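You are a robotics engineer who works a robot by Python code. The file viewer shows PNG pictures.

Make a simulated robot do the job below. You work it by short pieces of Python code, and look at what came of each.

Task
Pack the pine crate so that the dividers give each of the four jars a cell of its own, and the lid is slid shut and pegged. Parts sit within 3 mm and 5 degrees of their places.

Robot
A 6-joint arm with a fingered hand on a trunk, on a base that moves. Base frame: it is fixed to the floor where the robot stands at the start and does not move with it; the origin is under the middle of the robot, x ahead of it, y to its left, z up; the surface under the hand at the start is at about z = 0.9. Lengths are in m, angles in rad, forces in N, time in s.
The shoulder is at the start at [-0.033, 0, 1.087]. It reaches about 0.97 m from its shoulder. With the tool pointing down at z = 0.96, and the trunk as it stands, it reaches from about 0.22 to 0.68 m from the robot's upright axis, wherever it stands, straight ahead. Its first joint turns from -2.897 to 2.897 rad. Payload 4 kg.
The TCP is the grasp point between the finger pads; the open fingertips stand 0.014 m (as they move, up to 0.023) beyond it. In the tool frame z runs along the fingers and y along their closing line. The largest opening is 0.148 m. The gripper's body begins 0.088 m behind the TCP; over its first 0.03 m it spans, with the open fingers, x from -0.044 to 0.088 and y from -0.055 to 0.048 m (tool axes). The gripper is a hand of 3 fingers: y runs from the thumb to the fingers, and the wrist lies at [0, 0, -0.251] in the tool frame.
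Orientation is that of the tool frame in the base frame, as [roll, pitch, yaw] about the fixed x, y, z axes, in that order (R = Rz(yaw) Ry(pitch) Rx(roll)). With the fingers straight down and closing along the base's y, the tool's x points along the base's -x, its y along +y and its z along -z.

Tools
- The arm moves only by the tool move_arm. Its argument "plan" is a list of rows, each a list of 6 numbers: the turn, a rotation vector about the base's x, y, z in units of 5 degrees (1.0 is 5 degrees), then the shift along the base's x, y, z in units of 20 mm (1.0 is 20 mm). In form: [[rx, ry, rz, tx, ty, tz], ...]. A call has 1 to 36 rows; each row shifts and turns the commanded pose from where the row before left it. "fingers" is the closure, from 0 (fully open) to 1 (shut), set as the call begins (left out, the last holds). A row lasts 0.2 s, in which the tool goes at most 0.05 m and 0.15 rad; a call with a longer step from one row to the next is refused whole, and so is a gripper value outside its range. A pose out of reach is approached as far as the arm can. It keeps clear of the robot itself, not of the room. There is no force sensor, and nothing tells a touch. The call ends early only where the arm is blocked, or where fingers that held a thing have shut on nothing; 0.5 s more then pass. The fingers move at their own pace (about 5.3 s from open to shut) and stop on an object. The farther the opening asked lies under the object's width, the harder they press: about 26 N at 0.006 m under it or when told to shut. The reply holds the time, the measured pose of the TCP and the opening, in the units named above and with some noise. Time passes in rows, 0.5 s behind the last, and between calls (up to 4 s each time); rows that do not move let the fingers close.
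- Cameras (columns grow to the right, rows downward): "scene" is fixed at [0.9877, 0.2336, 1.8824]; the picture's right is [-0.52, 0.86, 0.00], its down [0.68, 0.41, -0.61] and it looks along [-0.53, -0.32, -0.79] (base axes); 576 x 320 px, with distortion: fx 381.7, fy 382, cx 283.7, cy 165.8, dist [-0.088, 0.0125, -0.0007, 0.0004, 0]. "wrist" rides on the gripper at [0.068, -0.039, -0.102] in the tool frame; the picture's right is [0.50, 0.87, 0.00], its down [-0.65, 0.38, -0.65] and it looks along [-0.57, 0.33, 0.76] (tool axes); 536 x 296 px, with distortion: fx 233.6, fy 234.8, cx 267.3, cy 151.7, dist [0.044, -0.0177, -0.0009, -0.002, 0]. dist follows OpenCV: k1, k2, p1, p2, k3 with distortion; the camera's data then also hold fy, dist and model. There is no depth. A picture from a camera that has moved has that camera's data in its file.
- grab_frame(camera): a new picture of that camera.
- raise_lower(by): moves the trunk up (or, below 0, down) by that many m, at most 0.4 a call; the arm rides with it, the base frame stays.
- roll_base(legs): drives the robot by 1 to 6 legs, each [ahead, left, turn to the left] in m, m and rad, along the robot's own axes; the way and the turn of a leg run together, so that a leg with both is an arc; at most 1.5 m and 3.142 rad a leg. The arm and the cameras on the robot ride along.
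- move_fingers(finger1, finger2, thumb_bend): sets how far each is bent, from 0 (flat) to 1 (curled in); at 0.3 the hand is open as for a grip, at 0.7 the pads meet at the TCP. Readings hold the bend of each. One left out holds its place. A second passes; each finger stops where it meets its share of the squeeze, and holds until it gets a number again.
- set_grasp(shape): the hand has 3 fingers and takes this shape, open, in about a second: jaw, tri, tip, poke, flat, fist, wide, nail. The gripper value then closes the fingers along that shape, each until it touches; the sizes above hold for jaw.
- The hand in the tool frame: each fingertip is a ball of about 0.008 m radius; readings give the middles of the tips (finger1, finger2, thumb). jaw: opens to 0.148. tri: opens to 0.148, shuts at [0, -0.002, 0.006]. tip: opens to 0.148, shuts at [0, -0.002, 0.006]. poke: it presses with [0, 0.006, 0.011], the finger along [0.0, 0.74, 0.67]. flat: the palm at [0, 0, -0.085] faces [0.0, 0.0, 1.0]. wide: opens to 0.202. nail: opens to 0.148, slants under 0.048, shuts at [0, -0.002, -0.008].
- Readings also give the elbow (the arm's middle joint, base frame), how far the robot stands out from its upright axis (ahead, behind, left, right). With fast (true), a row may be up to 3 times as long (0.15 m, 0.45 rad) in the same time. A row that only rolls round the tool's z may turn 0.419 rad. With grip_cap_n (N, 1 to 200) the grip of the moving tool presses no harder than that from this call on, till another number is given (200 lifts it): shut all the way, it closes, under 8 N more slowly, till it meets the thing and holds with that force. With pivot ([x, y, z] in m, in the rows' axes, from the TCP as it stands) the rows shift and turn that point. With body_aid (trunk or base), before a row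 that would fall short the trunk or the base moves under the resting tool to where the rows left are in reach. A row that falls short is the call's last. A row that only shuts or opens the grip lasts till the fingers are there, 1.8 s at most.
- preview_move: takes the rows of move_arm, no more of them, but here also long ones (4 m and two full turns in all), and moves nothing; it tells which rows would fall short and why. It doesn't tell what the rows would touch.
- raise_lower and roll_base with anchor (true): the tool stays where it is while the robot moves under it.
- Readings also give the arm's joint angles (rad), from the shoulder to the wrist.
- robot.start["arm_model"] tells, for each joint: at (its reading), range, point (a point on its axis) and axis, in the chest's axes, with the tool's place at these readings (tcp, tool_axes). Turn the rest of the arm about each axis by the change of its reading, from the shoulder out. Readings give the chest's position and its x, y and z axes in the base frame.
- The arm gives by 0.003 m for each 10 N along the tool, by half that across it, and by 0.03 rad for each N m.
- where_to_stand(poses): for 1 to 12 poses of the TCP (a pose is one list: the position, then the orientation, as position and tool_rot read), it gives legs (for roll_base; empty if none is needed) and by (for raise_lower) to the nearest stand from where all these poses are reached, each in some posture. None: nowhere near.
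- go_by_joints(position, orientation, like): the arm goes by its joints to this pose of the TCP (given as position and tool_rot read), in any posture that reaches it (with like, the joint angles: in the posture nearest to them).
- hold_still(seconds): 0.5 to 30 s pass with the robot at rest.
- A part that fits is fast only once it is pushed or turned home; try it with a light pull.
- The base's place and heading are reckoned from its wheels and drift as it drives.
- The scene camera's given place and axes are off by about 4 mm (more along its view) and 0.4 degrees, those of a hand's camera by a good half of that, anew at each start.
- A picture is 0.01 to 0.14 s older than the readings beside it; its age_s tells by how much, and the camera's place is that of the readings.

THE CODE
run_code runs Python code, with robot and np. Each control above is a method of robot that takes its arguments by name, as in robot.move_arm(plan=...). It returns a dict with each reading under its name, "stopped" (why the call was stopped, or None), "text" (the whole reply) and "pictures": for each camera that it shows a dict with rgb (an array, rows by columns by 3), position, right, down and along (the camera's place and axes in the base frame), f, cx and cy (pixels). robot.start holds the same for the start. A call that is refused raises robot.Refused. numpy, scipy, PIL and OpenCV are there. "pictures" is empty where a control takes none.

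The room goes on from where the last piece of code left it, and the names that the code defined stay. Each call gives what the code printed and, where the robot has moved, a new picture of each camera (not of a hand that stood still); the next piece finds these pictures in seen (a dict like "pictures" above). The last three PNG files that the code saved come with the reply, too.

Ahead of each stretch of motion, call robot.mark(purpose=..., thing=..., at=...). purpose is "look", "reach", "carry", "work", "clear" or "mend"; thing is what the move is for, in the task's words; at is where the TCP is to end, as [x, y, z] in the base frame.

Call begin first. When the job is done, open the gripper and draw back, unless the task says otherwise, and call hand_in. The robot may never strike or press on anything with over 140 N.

Request:
begin()

```text
The code runs in /workdir/runs/start0.
time: 0.0
position: [0.3907, 0.0887, 1.2436]
tool_rot: [-3.14, 0.0, 3.14]
grip_width: 0.148
shape: jaw
bend: [0.3, 0.3, 0.3]
fingertips: [[0.0708, 0.0408, 0.0062], [-0.0711, 0.0405, 0.0055], [0.0, -0.0816, 0.0057]]
joint angles: [-0.243, -0.028, 0.0, 1.433, -0.038, 1.578, -1.332]
elbow: [0.053, 0.0094, 1.4534]
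trunk travel left (down, up): [-0.239, 0.078]
robot x, y, heading: [-0.0003, -0.0011, -0.001]
stands out: [0.473, 0.297, 0.357, 0.26]
chest position: [-0.0618, 0.0002, 1.0916]
chest axes: [[0.9869, 0.0, -0.1612], [0.0, 1.0, 0.0], [0.1612, 0.0, 0.9869]]
at 0 s; pictures: scene, wrist
```

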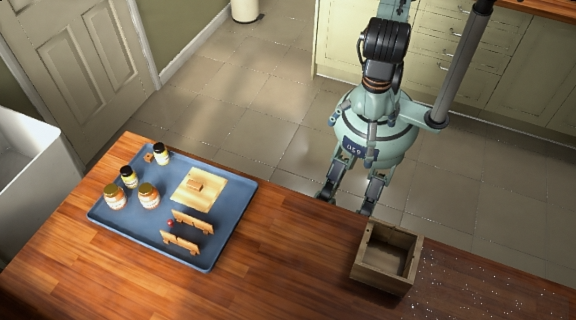

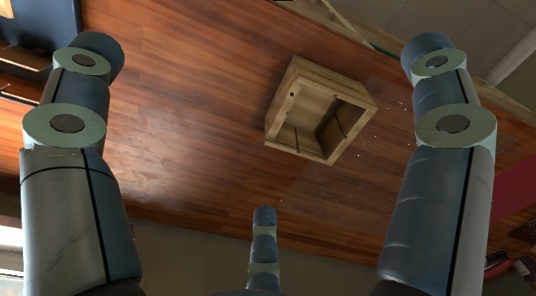

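```python
from PIL import Image
import cv2
print(robot.start.keys())
print(robot.start['arm_model'])
P=robot.start['pictures']
for k,v in P.items():
    print(k,{a:b for a,b in v.items() if a!='rgb'})
def crop(img,box,s,name):
    im=Image.fromarray(img).crop(box)
    im=im.resize((im.width*s,im.height*s),Image.BICUBIC); im.save(name)
crop(P['scene']['rgb'],(80,125,270,280),6,'a.png')
crop(P['scene']['rgb'],(335,205,440,305),8,'b.png')
crop(P['wrist']['rgb'],(250,45,390,175),7,'c.png')
```

```text
dict_keys(['stopped', 'text', 'time', 'position', 'tool_rot', 'grip_width', 'shape', 'bend', 'fingertips', 'joint angles', 'elbow', 'trunk travel left (down, up)', 'robot x, y, heading', 'stands out', 'chest position', 'chest axes', 'pictures', 'arm_model'])
{'at': [-0.24295, -0.02758, 0.0, 1.43361, -0.03892, 1.57795, -1.33151], 'range': [[-2.86234, 2.86234], [-1.46608, 2.05949], [0.0, 0.0], [0.03491, 2.56563], [-2.86234, 2.86234], [-2.00713, 2.00713], [-3.00197, 3.00197]], 'point': [[0.03, 0.0, -0.1675], [0.03, 0.0, 0.0], [0.027, -0.0007, 0.1123], [0.0569, 0.0067, 0.3753], [0.1567, 0.0314, 0.431], [0.3817, 0.0872, 0.4695], [0.393, 0.0872, 0.4004]], 'axis': [[0.0, 0.0, -1.0], [-0.2405, 0.9706, 0.0], [0.0, 0.0, 0.0], [-0.2405, 0.9706, 0.0], [0.9575, 0.2373, 0.1641], [-0.2341, 0.9714, -0.0384], [0.1616, -0.0001, -0.9868]], 'slides': [False, False, False, False, False, False, False], 'tcp': [0.4222, 0.0871, 0.2221], 'tool_axes': [[-0.9868, -0.0002, -0.1616], [-0.0002, 1.0, -0.0001], [0.1616, -0.0001, -0.9868]]}
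scene {'position': array([0.9877, 0.2336, 1.8824]), 'right': array([-0.5158,  0.8567,  0.    ]), 'down': array([ 0.6766,  0.4074, -0.6134]), 'along': array([-0.5255, -0.3164, -0.7898]), 'f': 381.7, 'cx': 283.7, 'cy': 165.8, 'fy': 382.0, 'dist': array([-0.088 ,  0.0125, -0.0007,  0.0004,  0.    ]), 'model': 'radial', 'age_s': 0.098}
wrist {'position': array([0.3221, 0.047 , 1.3446]), 'right': array([-5.013e-01,  8.653e-01, -4.000e-04]), 'down': array([0.6543, 0.3793, 0.6542]), 'along': array([ 0.5662,  0.3277, -0.7563]), 'f': 233.6, 'cx': 267.3, 'cy': 151.7, 'fy': 234.8, 'dist': array([ 0.044 , -0.0177, -0.0009, -0.002 ,  0.    ]), 'model': 'radial', 'age_s': 0.094}
at 0 s; pictures: a.png, b.png, c.png
```

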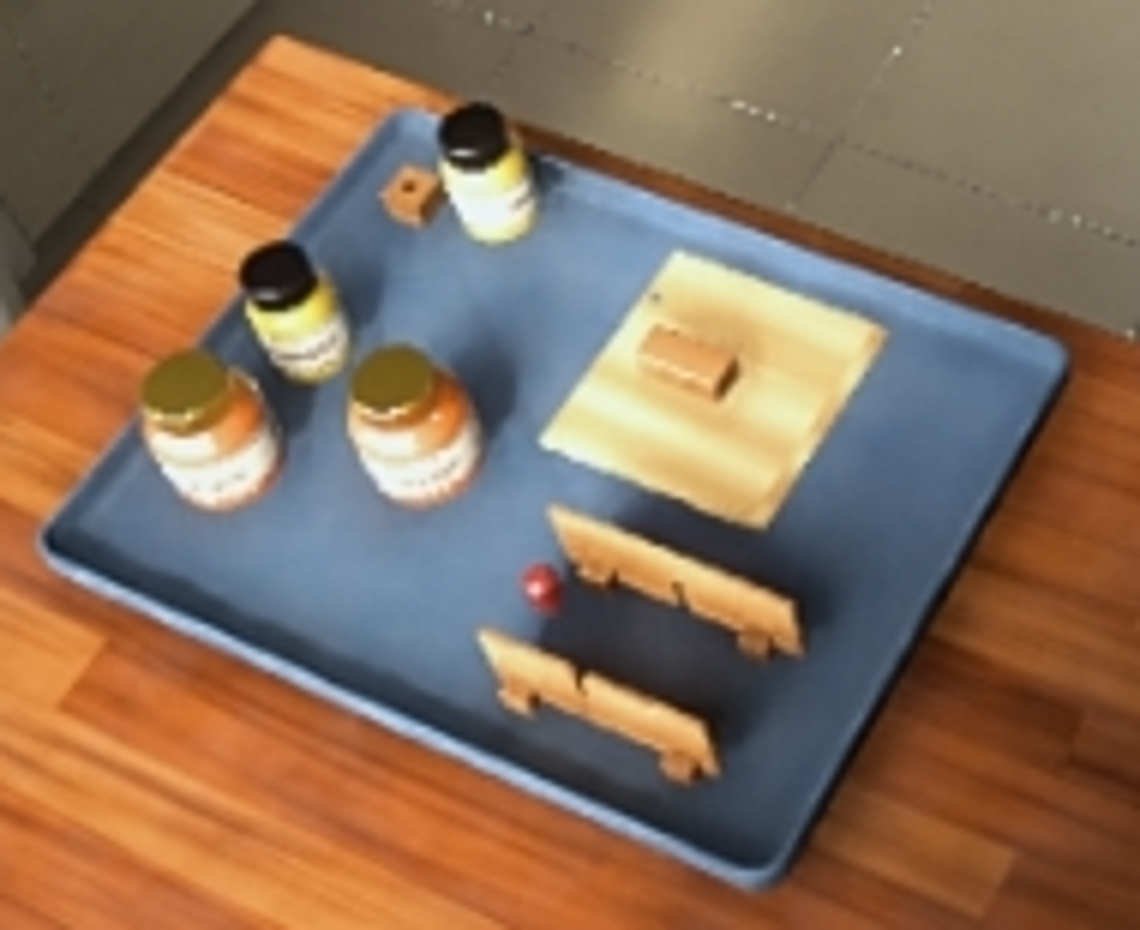

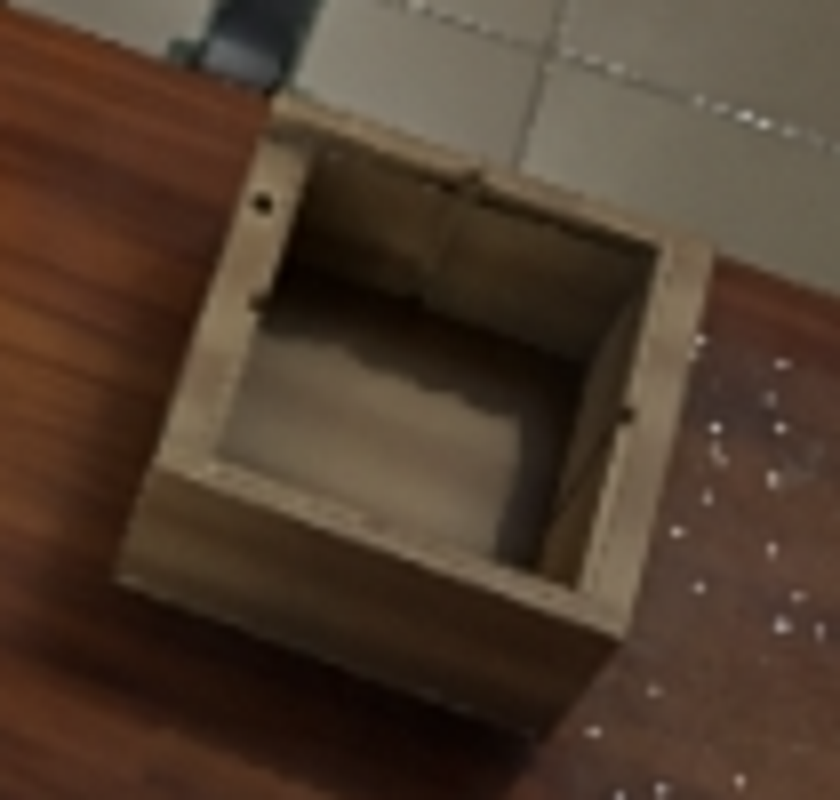

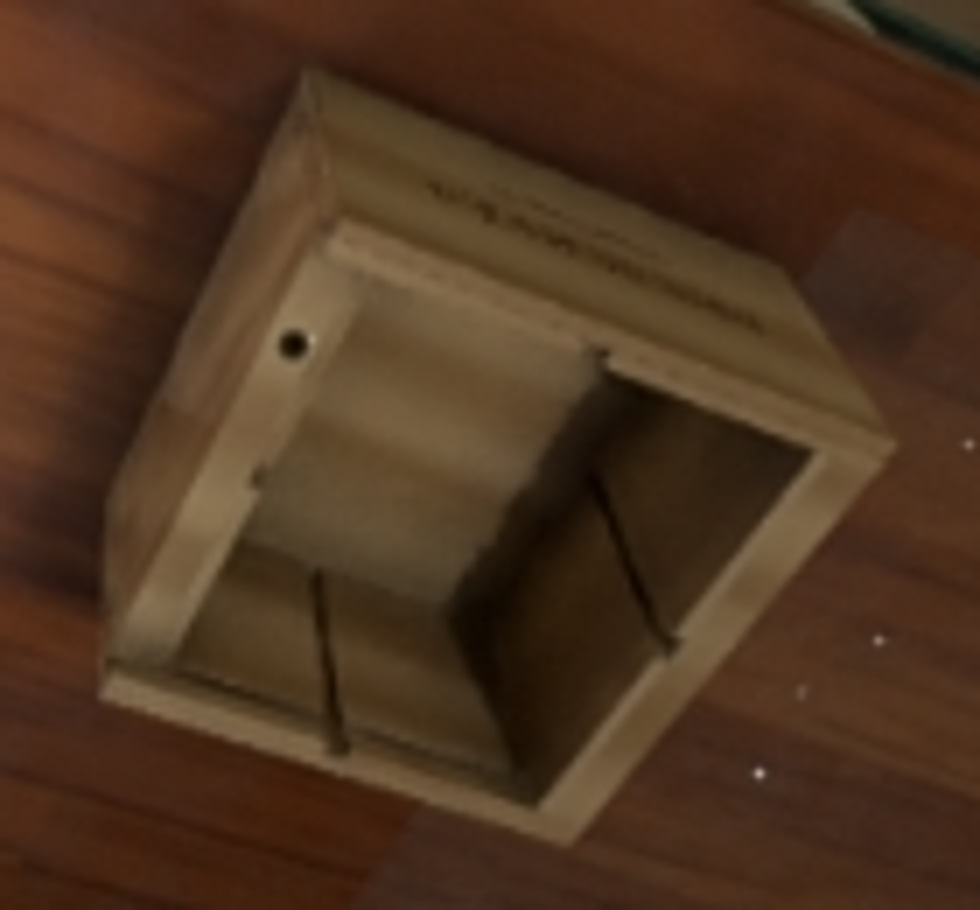

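```python
def avg(cam,n=8):
    fs=[robot.grab_frame(camera=cam) for i in range(n)]
    p=dict(fs[-1]['pictures'][cam])
    p['rgbf']=np.mean([f['pictures'][cam]['rgb'].astype(float) for f in fs],0)
    p['rgb']=np.clip(p['rgbf']+.5,0,255).astype(np.uint8)
    for k in ['position','right','down','along']:
        p[k]=np.mean([f['pictures'][cam][k] for f in fs],0)
    p['last']=fs[-1]
    return p
S0=avg('scene',12); W0=avg('wrist',12)
print(S0['last']['text'], S0['last'].keys())
def K(p): return np.array([[p['f'],0,p['cx']],[0,p['fy'],p['cy']],[0,0,1.]])
def Rc(p):
    R=np.array([p['right'],p['down'],p['along']]); u,s,vt=np.linalg.svd(R); return u@vt
def ray(p,uv):
    q=cv2.undistortPointsIter(np.array(uv,float).reshape(-1,1,2),K(p),np.array(p['dist']),None,None,(3,50,1e-9)).reshape(-1,2)
    d=np.c_[q,np.ones(len(q))]@Rc(p)
    return d/np.linalg.norm(d,axis=1,keepdims=True)
def onz(p,uv,z):
    d=ray(p,uv); o=np.array(p['position'])
    return (o+d*((z-o[2])/d[:,2])[:,None]).squeeze()
def proj(p,X):
    X=(np.array(X,float).reshape(-1,3)-p['position'])@Rc(p).T
    return cv2.projectPoints(X,np.zeros(3),np.zeros(3),K(p),np.array(p['dist']))[0].reshape(-1,2).squeeze()
def tri(obs):
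    A=np.zeros((3,3));b=np.zeros(3)
    for p,uv in obs:
        d=ray(p,uv)[0];M=np.eye(3)-np.outer(d,d);A+=M;b+=M@p['position']
    X=np.linalg.solve(A,b)
    return X,[np.round(proj(p,X)-uv,2) for p,uv in obs]
from PIL import ImageDraw
def zoom(p,box,s,name,gain=1,gamma=1,pts=None,lines=None,grid=10):
    a=p.get('rgbf',p['rgb']).astype(np.float32)
    x0,y0,x1,y1=box
    a=np.clip(a*gain/255,0,1)**gamma*255
    c=cv2.resize(a[y0:y1,x0:x1],None,fx=s,fy=s,interpolation=cv2.INTER_CUBIC)
    im=Image.fromarray(np.clip(c,0,255).astype(np.uint8)); d=ImageDraw.Draw(im)
    f=lambda u,v:((u-x0+.5)*s-.5,(v-y0+.5)*s-.5)
    if grid:
        for u in range(-(-x0//grid)*grid,x1,grid):
            X,_=f(u,0); d.line([(X,0),(X,8)],fill=(0,255,255)); d.text((X+2,8),str(u),fill=(0,255,255))
        for v in range(-(-y0//grid)*grid,y1,grid):
            _,Y=f(0,v); d.line([(0,Y),(8,Y)],fill=(0,255,255)); d.text((10,Y-4),str(v),fill=(0,255,255))
    if pts is not None:
        for q in np.array(proj(p,pts)).reshape(-1,2):
            X,Y=f(*q); d.ellipse([X-2,Y-2,X+2,Y+2],outline=(255,0,255))
    if lines is not None:
        for A,B in lines:
            q=proj(p,np.linspace(A,B,10)); d.line([f(*x) for x in q],fill=(0,255,0))
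    im.save(name)
    return lambda X,Y:np.array([(X+.5)/s-.5+x0,(Y+.5)/s-.5+y0])
np.set_printoptions(precision=4,suppress=True)
za=zoom(S0,(150,195,225,265),14,'a.png')
zb=zoom(S0,(135,135,235,220),11,'b.png')
zc=zoom(S0,(340,210,430,305),11,'c.png',gain=1.5,gamma=.8)
```

```text
taken dict_keys(['stopped', 'text', 'taken', 'pictures'])
at 0 s; pictures: a.png, b.png, c.png
```

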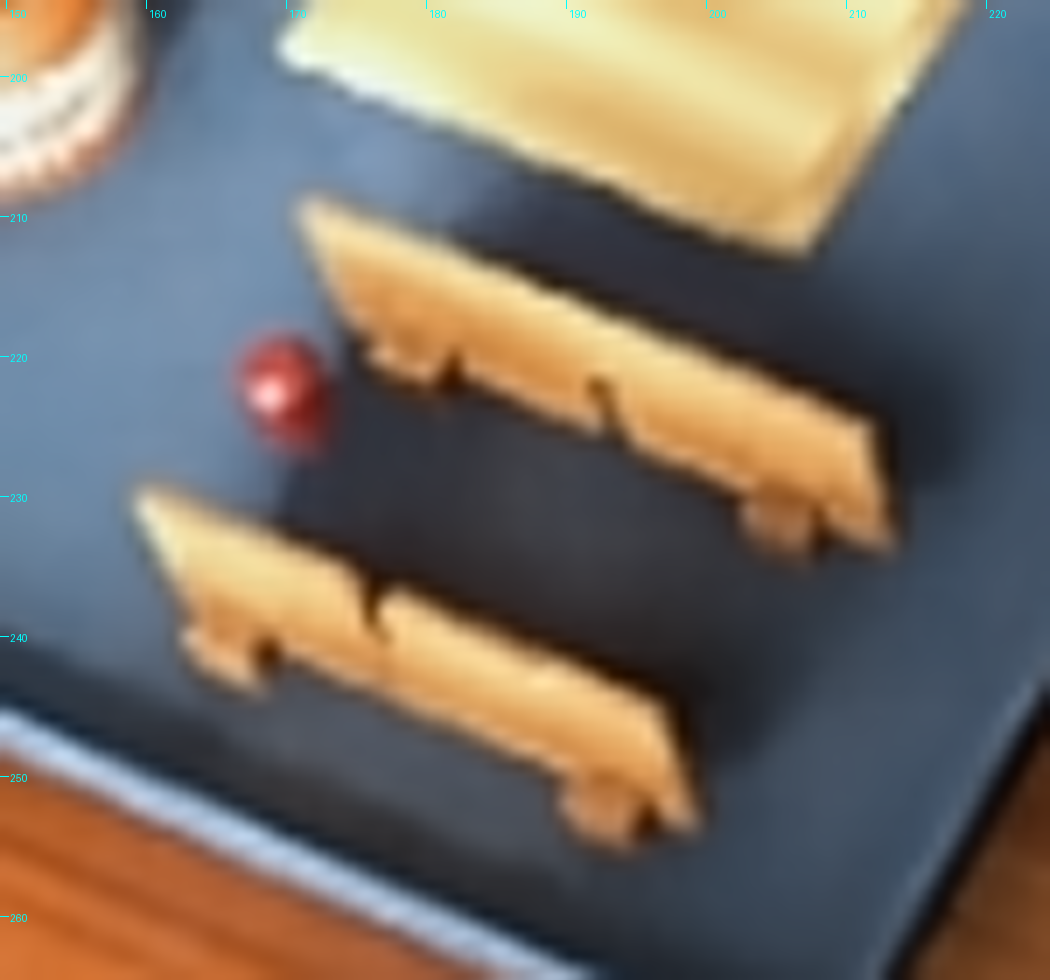

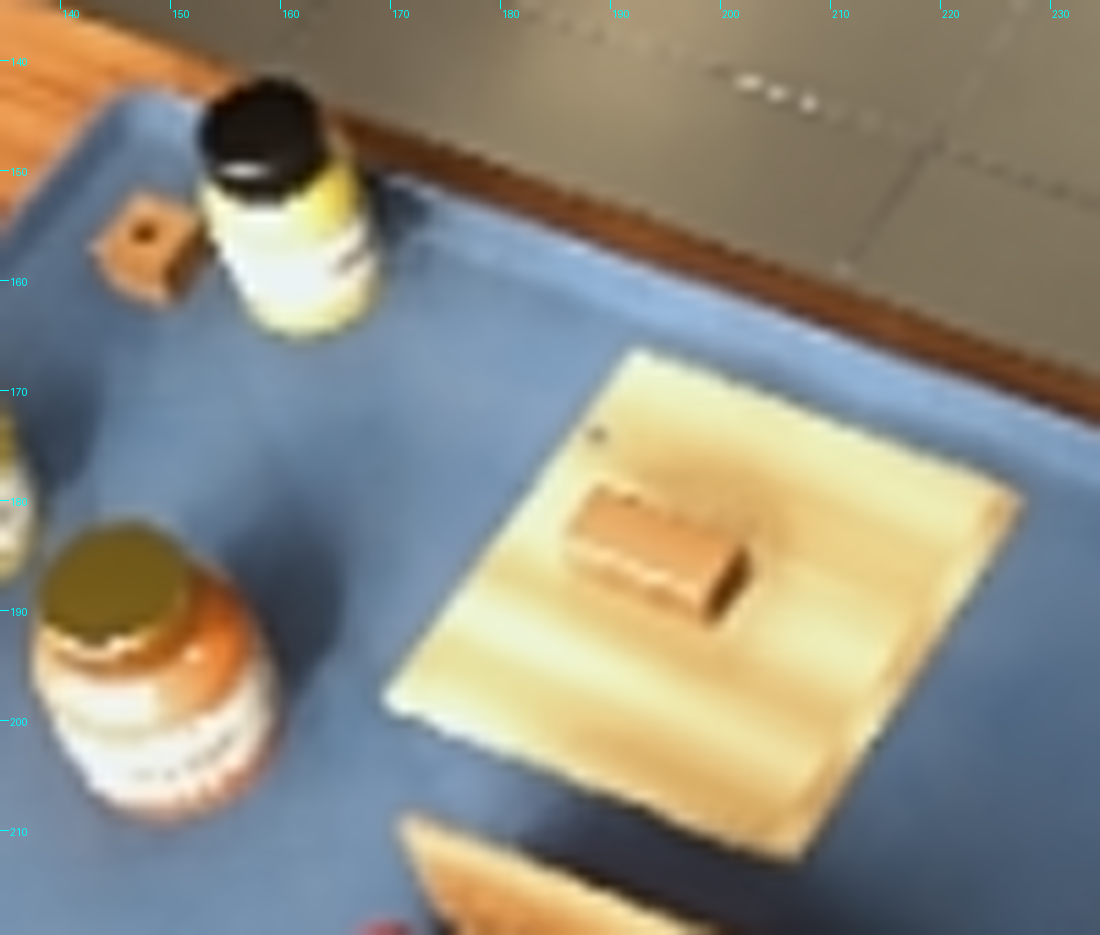

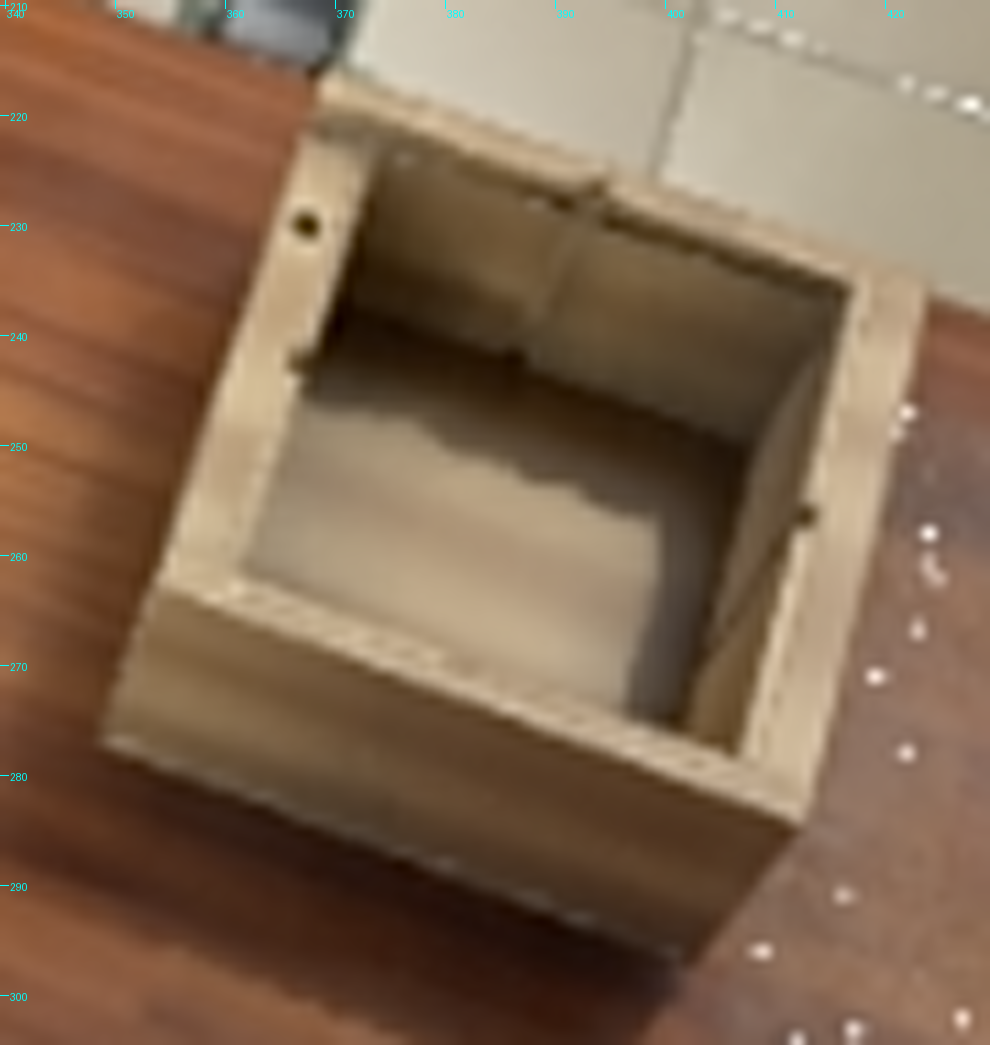

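```python
zw=zoom(W0,(255,45,385,175),8,'a.png',gain=1.5,gamma=.8)
zw2=zoom(W0,(0,0,110,130),8,'b.png',gain=1.3,gamma=.8)
zj=zoom(S0,(95,135,180,220),12,'c.png')
```

```text
at 0 s; pictures: a.png, b.png, c.png
```

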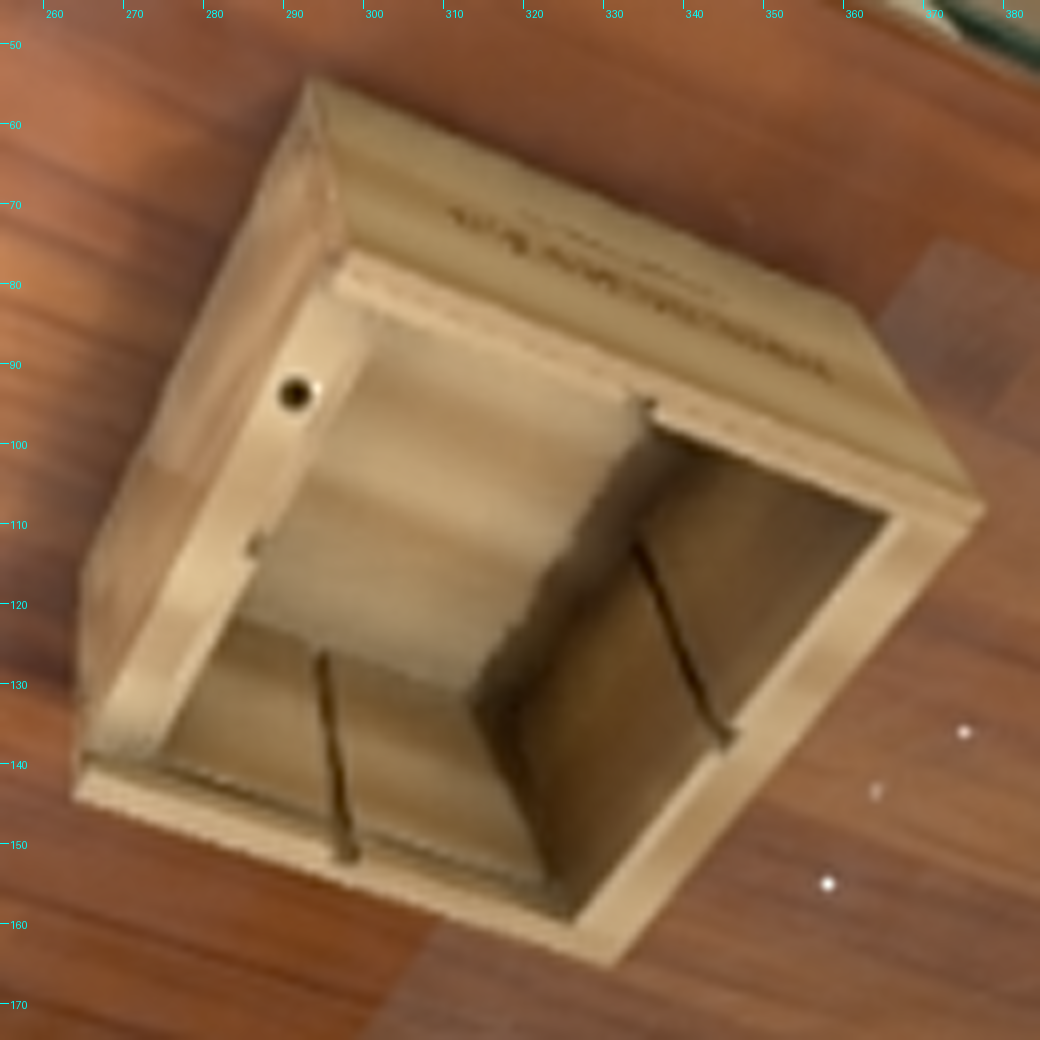

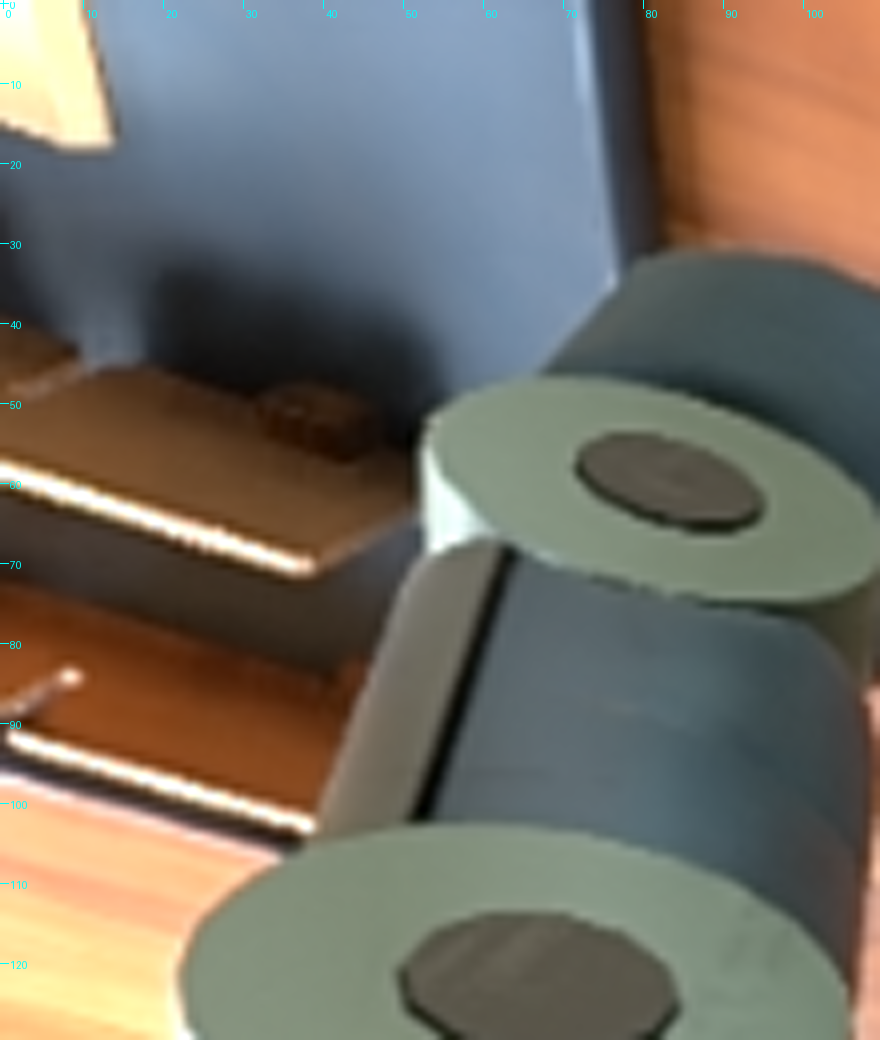

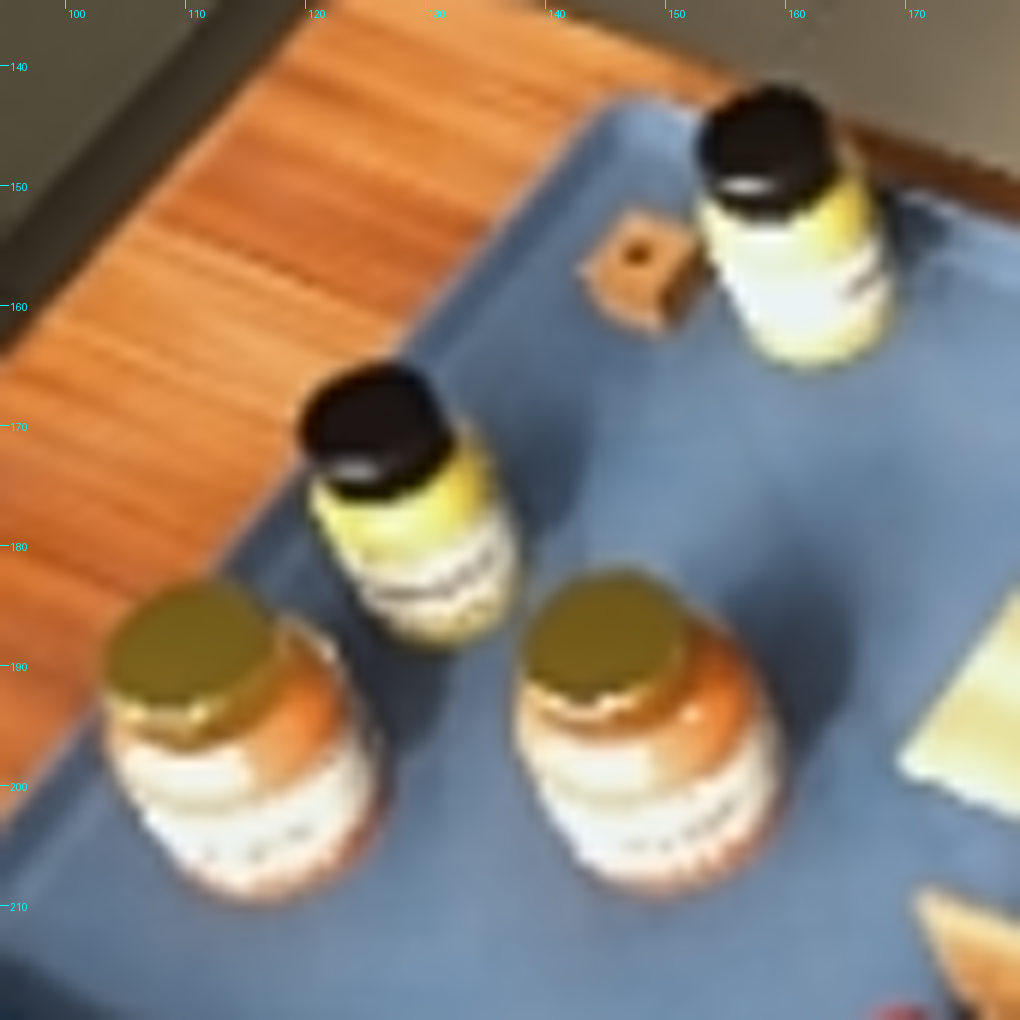

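```python
cor={'c--':((325,78),(345,250)),'c-+':((927,281),(987,508)),'c++':((803,825),(612,968)),'c+-':((155,598),(72,798)),'hole':((306,224),(295,394)),'sR':((806,516),(727,738)),'sL':((300,364),(255,545)),'sN':((597,190),(645,405)),'in-+':((852,289),(893,516)),'in++':((738,755),(571,925))}
for k,(a,b) in cor.items(): print(k,*tri([(S0,zc(*a)),(W0,zw(*b))]))
print('bottom', onz(S0,[zc(100,742),zc(690,965)],.9), onz(W0,[zw(312,75),zw(853,300)],.9))
print('lid corner',*tri([(S0,za(808,255)),(W0,zw2(114,147))]))
print('divB top end',*tri([(S0,za(870,425)),(W0,zw2(313,568))]))
print('divA notch top',*tri([(S0,za(390,590)),(W0,zw2(8,740))]))
print('divA', onz(S0,[za(138,490),za(665,708)],.96),onz(S0,[za(698,832)],.905))
print('divB', onz(S0,[za(302,200),za(870,425)],.96),onz(S0,[za(893,550)],.905))
print('red',onz(S0,[za(282,380)],.92),onz(S0,[za(305,435)],.905))
print('lid',onz(S0,[zb(634,348),zb(1025,494),zb(800,862),zb(381,705)],.91))
print('blk',onz(S0,[zb(145,233)],.92))
print('jars',onz(S0,[zj(765,137),zj(375,418),zj(190,645),zj(603,632)],.975))
```

```text
c-- [0.4272 0.1627 0.9947] [array([-0.25, -0.  ]), array([0.43, 0.08])]
c-+ [0.4056 0.3102 0.9968] [array([ 0.15, -0.04]), array([-0.26, -0.03])]
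c++ [0.5485 0.3302 0.9975] [array([ 0.03, -0.  ]), array([-0.03, -0.01])]
c+- [0.5713 0.1838 0.9947] [array([-0.33, -0.04]), array([0.42, 0.09])]
hole [0.4607 0.1744 0.985 ] [array([-0.18, -0.01]), array([0.28, 0.05])]
sR [0.4781 0.3054 0.9967] [array([-0.01,  0.  ]), array([0.02, 0.  ])]
sL [0.4954 0.1878 0.9842] [array([-0.37, -0.02]), array([0.52, 0.1 ])]
sN [0.423  0.2326 0.9967] [array([ 0.06, -0.01]), array([-0.09, -0.01])]
in-+ [0.4167 0.2952 0.9964] [array([ 0.06, -0.02]), array([-0.11, -0.01])]
in++ [0.5413 0.3114 0.9983] [array([-0.23,  0.03]), array([0.27, 0.06])]
bottom [[0.5674 0.1837 0.9   ]
 [0.5466 0.3293 0.9   ]] [[0.426  0.163  0.9   ]
 [0.4036 0.3101 0.9   ]]
lid corner [ 0.6074 -0.2601  0.9091] [array([-0.11, -0.13]), array([0.45, 0.16])]
divB top end [ 0.6505 -0.2008  0.9556] [array([0.16, 0.17]), array([-0.55, -0.14])]
divA notch top [ 0.7285 -0.2584  0.9565] [array([0.06, 0.07]), array([-0.21, -0.04])]
divA [[ 0.7389 -0.3136  0.96  ]
 [ 0.721  -0.1956  0.96  ]] [ 0.7229 -0.1987  0.905 ]
divB [[ 0.6712 -0.3299  0.96  ]
 [ 0.6519 -0.1994  0.96  ]] [ 0.6525 -0.2035  0.905 ]
red [ 0.6929 -0.329   0.92  ] [ 0.6957 -0.3249  0.905 ]
lid [[ 0.4951 -0.4092  0.91  ]
 [ 0.4781 -0.2787  0.91  ]
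 [ 0.6084 -0.2587  0.91  ]
 [ 0.6295 -0.3897  0.91  ]]
blk [ 0.5428 -0.5578  0.92  ]
jars [[ 0.5209 -0.5114  0.975 ]
 [ 0.6431 -0.5333  0.975 ]
 [ 0.7177 -0.5221  0.975 ]
 [ 0.661  -0.4365  0.975 ]]
at 0 s; pictures: none, as the robot has not moved
```

```python
zoom(S0,(290,0,500,240),4,'a.png',gain=1.3,gamma=.8)
zoom(S0,(0,0,576,320),2,'b.png',grid=50)
print('edge',onz(S0,[(127,131),(260,178),(340,206),(430,238),(570,287)],.9))
import math
def pose(x,y,z,yaw): return [x,y,z,math.pi,0,math.pi+yaw]
ya=math.radians(8.2)
ps=[pose(.73,-.255,.95,ya+1.57),pose(.72,-.52,.97,0),pose(.52,-.51,.97,0),pose(.488,.247,.95,ya),pose(.488,.247,1.1,ya),pose(.72,-.52,1.1,0),pose(.55,-.35,.92,ya+1.57),pose(.54,-.56,.93,0)]
print(robot.where_to_stand(poses=ps)['text'])
print(robot.where_to_stand(poses=ps[:1]+ps[3:5])['text'])
```

```text
edge [[ 0.4881 -0.7199  0.9   ]
 [ 0.415  -0.1992  0.9   ]
 [ 0.378   0.065   0.9   ]
 [ 0.3423  0.3371  0.9   ]
 [ 0.2901  0.7298  0.9   ]]
legs: [[0.15, -0.225, 0.0], [0.0, 0.0, 1.571]]
by: 0.0
legs: [[0.15, -0.225, 0.0]]
by: 0.0
at 0 s; pictures: scene, wrist, a.png, b.png
```

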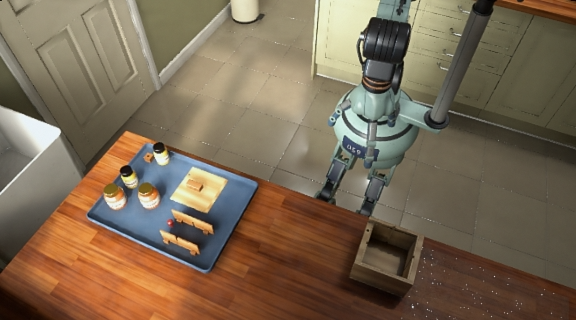

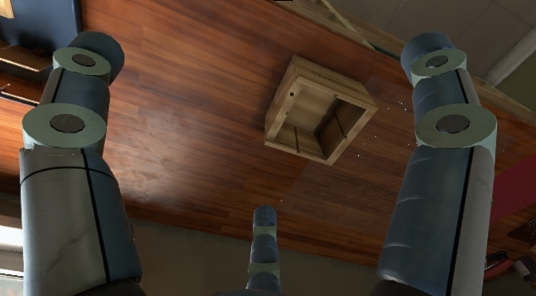

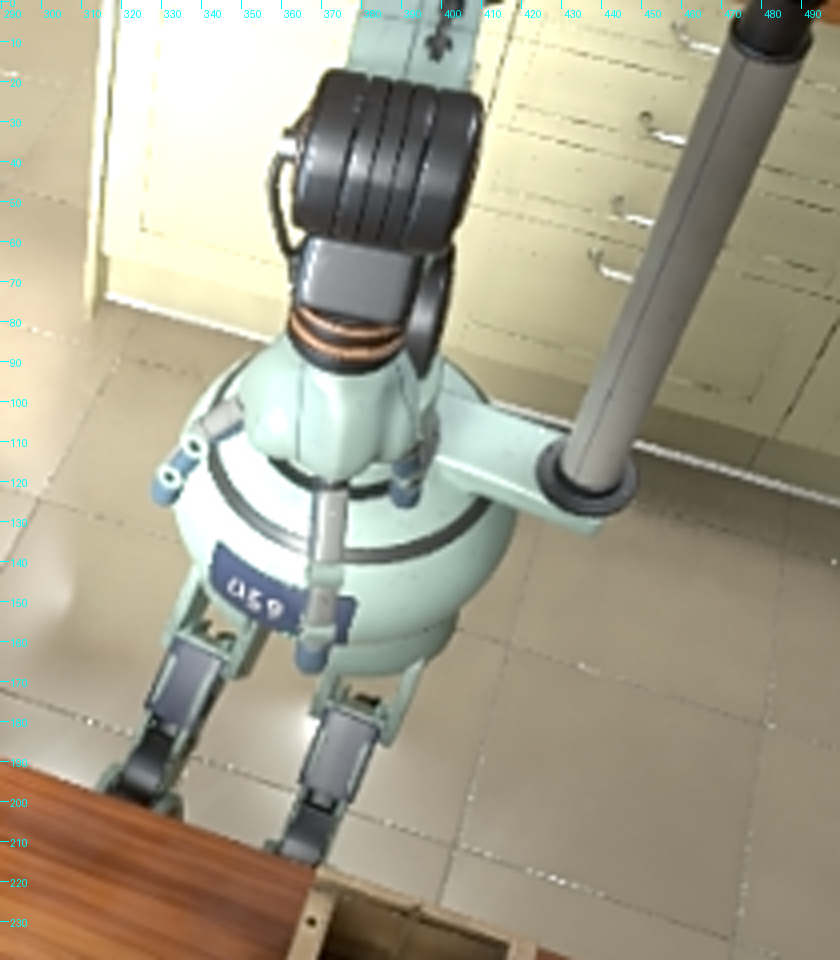

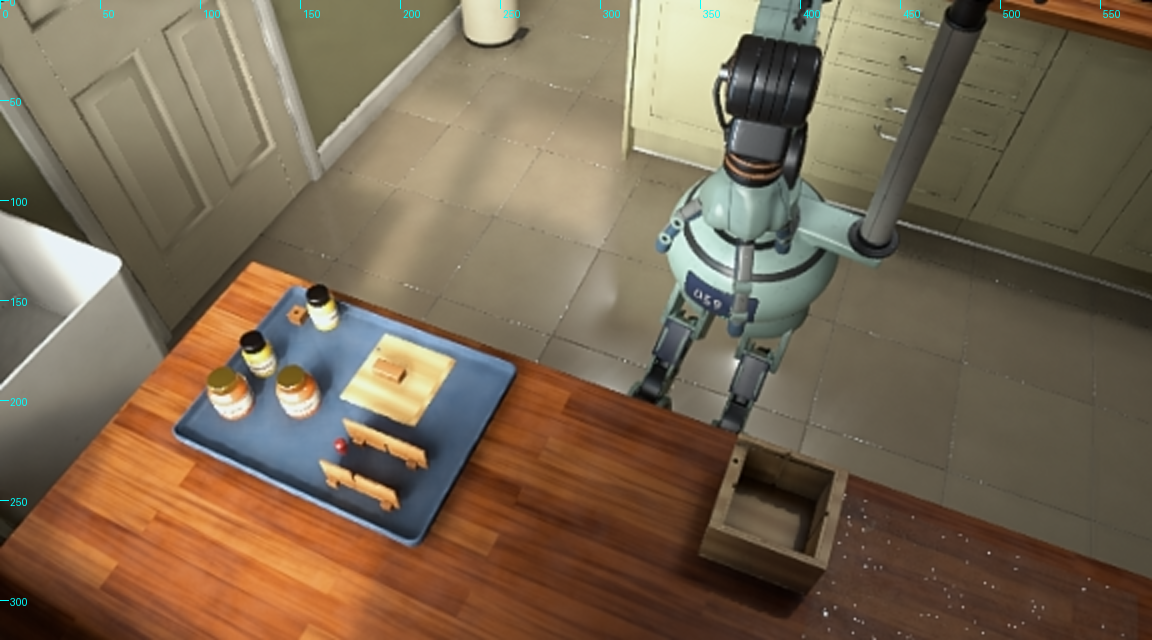

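```python
for z in [.75,.8,.85,.9,.95,1.0]:
    print(z,onz(S0,[(376,122),(333,120),(419,128),(362,160),(437,118)],z)[:,:2].round(3).tolist())
from scipy.spatial.transform import Rotation as Ro
from scipy.optimize import least_squares
AM=robot.start['arm_model']
def fk(q):
    R=np.eye(3);t=np.zeros(3)
    for i in range(7):
        a=np.array(AM['axis'][i]);p=np.array(AM['point'][i])
        if np.linalg.norm(a)<.5: continue
        Ri=Ro.from_rotvec(a/np.linalg.norm(a)*(q[i]-AM['at'][i])).as_matrix()
        t=R@(p-Ri@p)+t;R=R@Ri
    return R@np.array(AM['tcp'])+t, R@np.array(AM['tool_axes']).T
def Rt(psi): return Ro.from_euler('xyz',[math.pi,0,math.pi+math.radians(psi)]).as_matrix()
CA=np.array(robot.start['chest axes']).T; CP=np.array(robot.start['chest position'])
def ik(pos,R,base):
    Rb=Ro.from_euler('z',base[2]).as_matrix(); C=Rb@CA; c=Rb@CP+[base[0],base[1],0]
    idx=[0,1,3,4,5,6]
    def f(x):
        q=np.zeros(7);q[idx]=x;p,r=fk(q)
        return np.r_[C@p+c-pos,.3*Ro.from_matrix((C@r)@R.T).as_rotvec()]
    az=math.atan2(pos[1]-c[1],pos[0]-c[0])-base[2]
    rg=np.array(AM['range'])[idx]
    s=least_squares(f,[-az,.8,1,0,1.3,0],bounds=(rg[:,0],rg[:,1]))
    return s.x.round(2),round(np.linalg.norm(s.fun),4)
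for base in [(.17,-.22,0),(.19,-.22,0.0),(.19,-.2,0.14)]:
    print(base)
    for p,psi in [((.73,-.255,.95),-82),((.73,-.255,1.08),-82),((.72,-.52,.97),-82),((.72,-.52,1.07),-82),((.515,.28,1.1),-82),((.488,.247,1.08),8),((.55,-.35,.92),-82)]:
        print(p,*ik(np.array(p),Rt(psi),base))
```

```text
0.75 [[-0.16, -0.01], [-0.078, -0.169], [-0.222, 0.156], [0.056, 0.021], [-0.319, 0.204]]
0.8 [[-0.11, 0.0], [-0.03, -0.151], [-0.169, 0.159], [0.097, 0.031], [-0.262, 0.205]]
0.85 [[-0.059, 0.011], [0.017, -0.133], [-0.115, 0.163], [0.138, 0.04], [-0.204, 0.206]]
0.9 [[-0.008, 0.022], [0.064, -0.115], [-0.062, 0.166], [0.18, 0.05], [-0.146, 0.208]]
0.95 [[0.042, 0.033], [0.111, -0.098], [-0.008, 0.17], [0.221, 0.059], [-0.088, 0.209]]
1.0 [[0.093, 0.043], [0.158, -0.08], [0.045, 0.173], [0.262, 0.068], [-0.031, 0.21]]
(0.17, -0.22, 0)
(0.73, -0.255, 0.95) [ 0.06  0.56  1.38  0.01  1.04 -0.21] 0.0
(0.73, -0.255, 1.08) [ 0.06  0.46  1.18  0.01  1.35 -0.21] 0.0
(0.72, -0.52, 0.97) [ 0.5   0.75  1.    0.08  1.25 -0.66] 0.0
(0.72, -0.52, 1.07) [ 0.51  0.71  0.77  0.08  1.51 -0.65] 0.0
(0.515, 0.28, 1.1) [-0.99  0.64  0.92 -0.14  1.5   0.85] 0.0
(0.488, 0.247, 1.08) [-0.99  0.49  1.23 -0.14  1.33 -0.69] 0.0
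(0.55, -0.35, 0.92) [ 0.32  0.26  2.05  0.08  0.69 -0.52] 0.0
(0.19, -0.22, 0.0)
(0.73, -0.255, 0.95) [ 0.06  0.51  1.47  0.01  1.   -0.21] 0.0
(0.73, -0.255, 1.08) [ 0.07  0.39  1.28  0.01  1.31 -0.21] 0.0
(0.72, -0.52, 0.97) [ 0.51  0.69  1.12  0.09  1.2  -0.68] 0.0
(0.72, -0.52, 1.07) [ 0.53  0.64  0.92  0.08  1.45 -0.67] 0.0
(0.515, 0.28, 1.1) [-1.02  0.6   1.   -0.14  1.46  0.88] 0.0
(0.488, 0.247, 1.08) [-1.02  0.46  1.29 -0.14  1.31 -0.66] 0.0
(0.55, -0.35, 0.92) [ 0.34  0.22  2.11  0.09  0.66 -0.54] 0.0
(0.19, -0.2, 0.14)
(0.73, -0.255, 0.95) [ 0.24  0.52  1.47  0.05  1.   -0.26] 0.0
(0.73, -0.255, 1.08) [ 0.25  0.4   1.28  0.04  1.31 -0.26] 0.0
(0.72, -0.52, 0.97) [ 0.68  0.73  1.07  0.11  1.22 -0.71] 0.0
(0.72, -0.52, 1.07) [ 0.7   0.68  0.86  0.1   1.47 -0.7 ] 0.0
(0.515, 0.28, 1.1) [-0.86  0.53  1.08 -0.12  1.43  0.87] 0.0
(0.488, 0.247, 1.08) [-0.86  0.4   1.35 -0.13  1.28 -0.68] 0.0
(0.55, -0.35, 0.92) [ 0.52  0.24  2.09  0.13  0.67 -0.61] 0.0
at 0 s; pictures: none, as the robot has not moved
```

```python
robot.mark(purpose="reach",thing="divider with the notch on top",at=[0.57,-0.13,1.244])
r=robot.roll_base(legs=[[0.18,-0.22,0.0]])
print(r['text'])
```

```text
time: 6.7
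position: [0.5606, -0.1212, 1.2427]
tool_rot: [-3.14, 0.0, -3.142]
grip_width: 0.148
shape: jaw
bend: [0.3, 0.3, 0.3]
fingertips: [[0.0708, 0.0408, 0.0062], [-0.0711, 0.0405, 0.0055], [0.0, -0.0816, 0.0057]]
joint angles: [-0.243, -0.028, 0.0, 1.433, -0.038, 1.578, -1.332]
elbow: [0.2243, -0.203, 1.4528]
trunk travel left (down, up): [-0.239, 0.078]
robot x, y, heading: [0.1703, -0.2074, 0.005]
stands out: [0.473, 0.297, 0.357, 0.26]
chest position: [0.1096, -0.2103, 1.0921]
chest axes: [[0.9869, 0.0023, -0.1612], [-0.0023, 1.0, 0.0], [0.1612, 0.0004, 0.9869]]
stopped in leg 1: the robot was blocked (the scanner: something stands in the base's way); the commanded pose is now the measured one
at 7 s; pictures: scene, wrist
```

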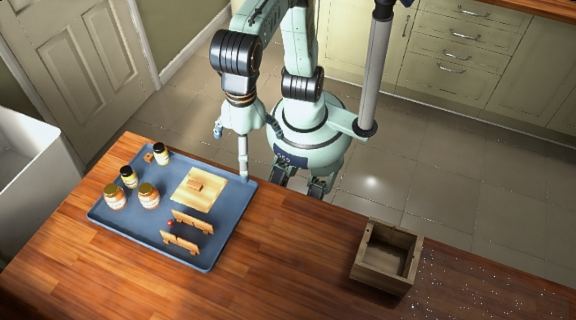

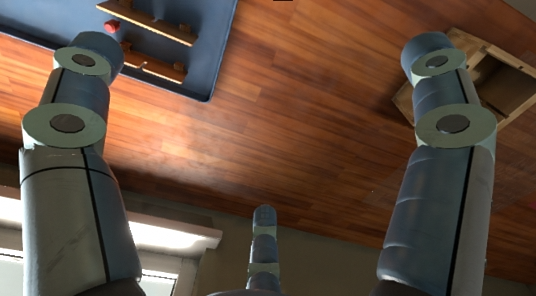

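```python
W1=avg('wrist',10); S1=avg('scene',8)
z1=zoom(W1,(85,0,215,105),9,'a.png',gain=1.5,gamma=.8)
z1c=zoom(W1,(385,15,536,135),7,'b.png',gain=1.5,gamma=.8)
print(W1['position'],W1['along'])
for i in range(5):
    p=robot.grab_frame(camera='wrist')['pictures']['wrist']; print(p['position'],p['along'],p['right'])
```

```text
[ 0.4946 -0.1621  1.3446] [ 0.5674  0.3296 -0.7547]
[ 0.4946 -0.1621  1.3446] [ 0.5674  0.3296 -0.7547] [-0.502   0.8649  0.0003]
[ 0.4946 -0.1621  1.3446] [ 0.5674  0.3296 -0.7547] [-0.502   0.8649  0.0003]
[ 0.4946 -0.1621  1.3446] [ 0.5674  0.3296 -0.7547] [-0.502   0.8649  0.0003]
[ 0.4946 -0.1621  1.3446] [ 0.5674  0.3296 -0.7547] [-0.502   0.8649  0.0003]
[ 0.4946 -0.1621  1.3446] [ 0.5674  0.3296 -0.7547] [-0.502   0.8649  0.0003]
at 7 s; pictures: a.png, b.png
```

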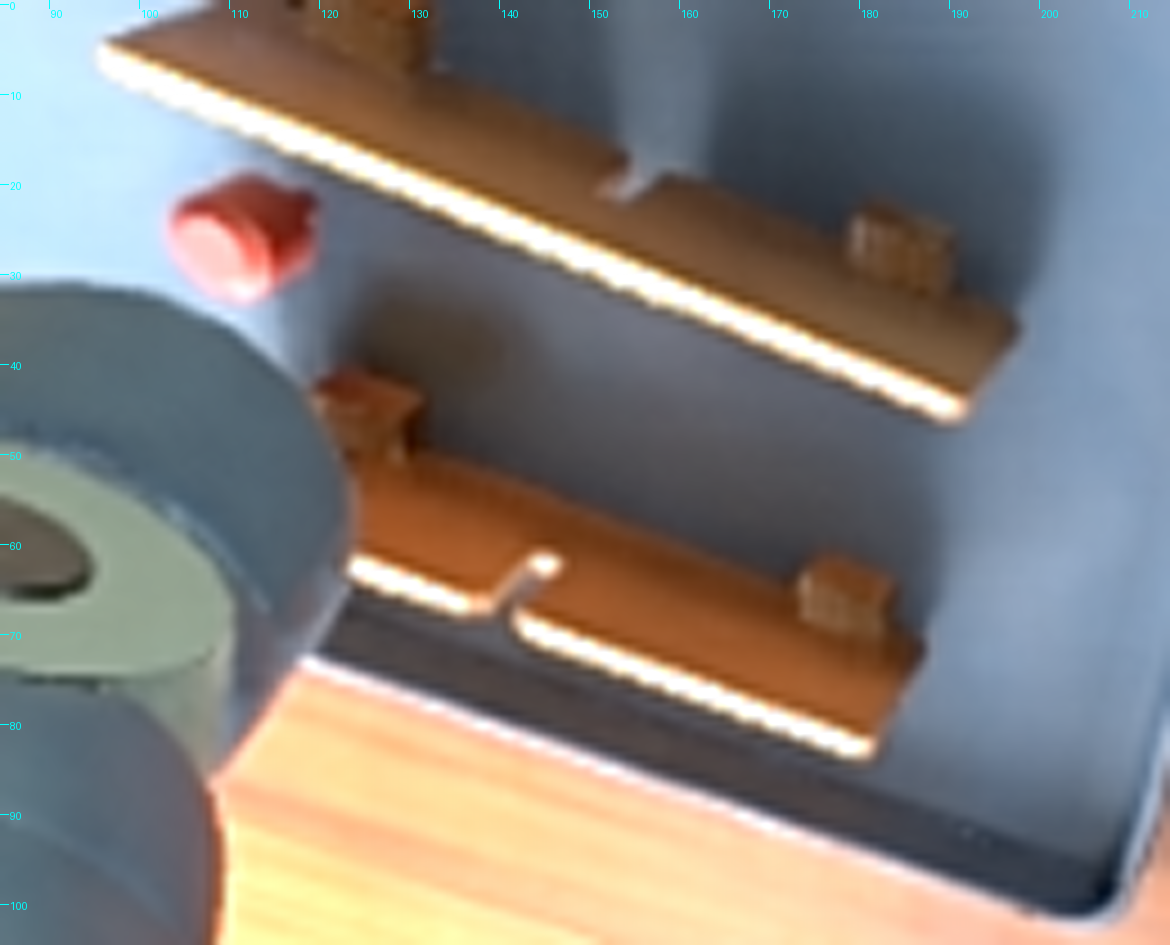

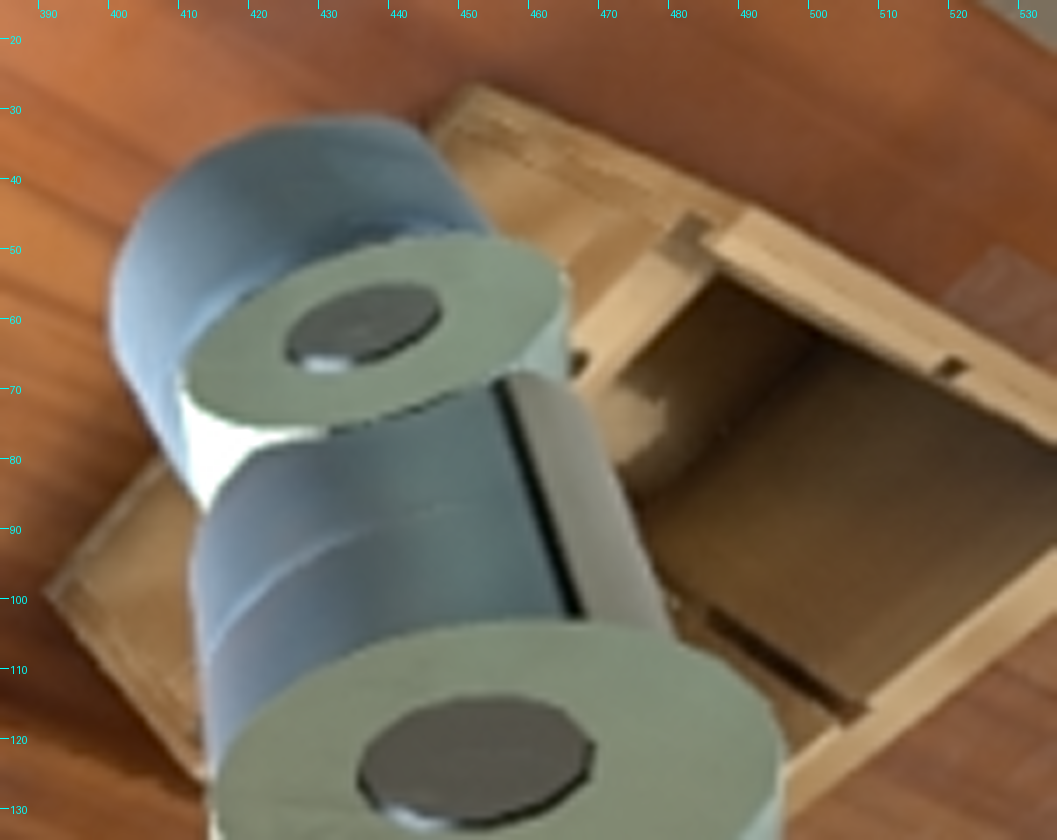

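```python
for i in range(6):
    r=robot.hold_still(seconds=0.5)
    p=robot.grab_frame(camera='wrist')['pictures']['wrist']
    print(r['position'],r['tool_rot'],r['chest position'],p['position'],p['along'],p['right'])
print(type(r['position']),r['joint angles'])
print('B end+',*tri([(S0,za(870,425)),(W0,zw2(313,568)),(W1,z1(963,412))]))
print('B end-',*tri([(S0,za(302,200)),(W1,z1(100,55))]))
print('A end+',*tri([(S0,za(665,708)),(W1,z1(873,749))]))
print('red top',*tri([(S0,za(280,375)),(W1,z1(220,253))]))
print('crate',onz(W1,[z1c(752,207),z1c(950,369)],.996),onz(W1,[z1c(478,85),z1c(45,595)],.9))
```

```text
[0.5606, -0.1212, 1.2427] [-3.14, 0.0, -3.142] [0.1096, -0.2103, 1.0921] [ 0.4946 -0.1621  1.3446] [ 0.5674  0.3296 -0.7546] [-0.502   0.8649  0.0003]
[0.5606, -0.1212, 1.2427] [-3.14, 0.0, -3.142] [0.1096, -0.2103, 1.0921] [ 0.4946 -0.1621  1.3446] [ 0.5674  0.3296 -0.7547] [-0.502   0.8649  0.0003]
[0.5606, -0.1212, 1.2427] [-3.14, 0.0, -3.142] [0.1096, -0.2103, 1.0921] [ 0.4946 -0.1621  1.3446] [ 0.5674  0.3296 -0.7547] [-0.502   0.8649  0.0003]
[0.5606, -0.1212, 1.2427] [-3.14, 0.0, -3.142] [0.1096, -0.2103, 1.0921] [ 0.4946 -0.1621  1.3446] [ 0.5674  0.3296 -0.7546] [-0.502   0.8649  0.0003]
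[0.5606, -0.1212, 1.2427] [-3.14, 0.0, -3.142] [0.1096, -0.2103, 1.0921] [ 0.4946 -0.1621  1.3446] [ 0.5674  0.3296 -0.7546] [-0.502   0.8649  0.0003]
[0.5606, -0.1212, 1.2427] [-3.14, 0.0, -3.142] [0.1096, -0.2103, 1.0921] [ 0.4946 -0.1621  1.3446] [ 0.5674  0.3296 -0.7547] [-0.502   0.8649  0.0003]
<class 'list'> [-0.243, -0.028, 0.0, 1.433, -0.038, 1.578, -1.332]
B end+ [ 0.6525 -0.2023  0.956 ] [array([-0.76,  0.41]), array([-1.78,  0.56]), array([ 2.46, -1.28])]
B end- [ 0.6712 -0.3322  0.96  ] [array([-0.6 , -0.34]), array([1.73, 0.35])]
A end+ [ 0.7215 -0.1983  0.9595] [array([-0.86, -0.24]), array([ 1.47, -0.01])]
red top [ 0.6997 -0.319   0.9441] [array([-0.82, -0.44]), array([2.07, 0.33])]
crate [[0.4291 0.1624 0.996 ]
 [0.4261 0.2326 0.996 ]] [[0.4286 0.165  0.9   ]
 [0.5742 0.1844 0.9   ]]
at 10 s; pictures: scene, wrist
```

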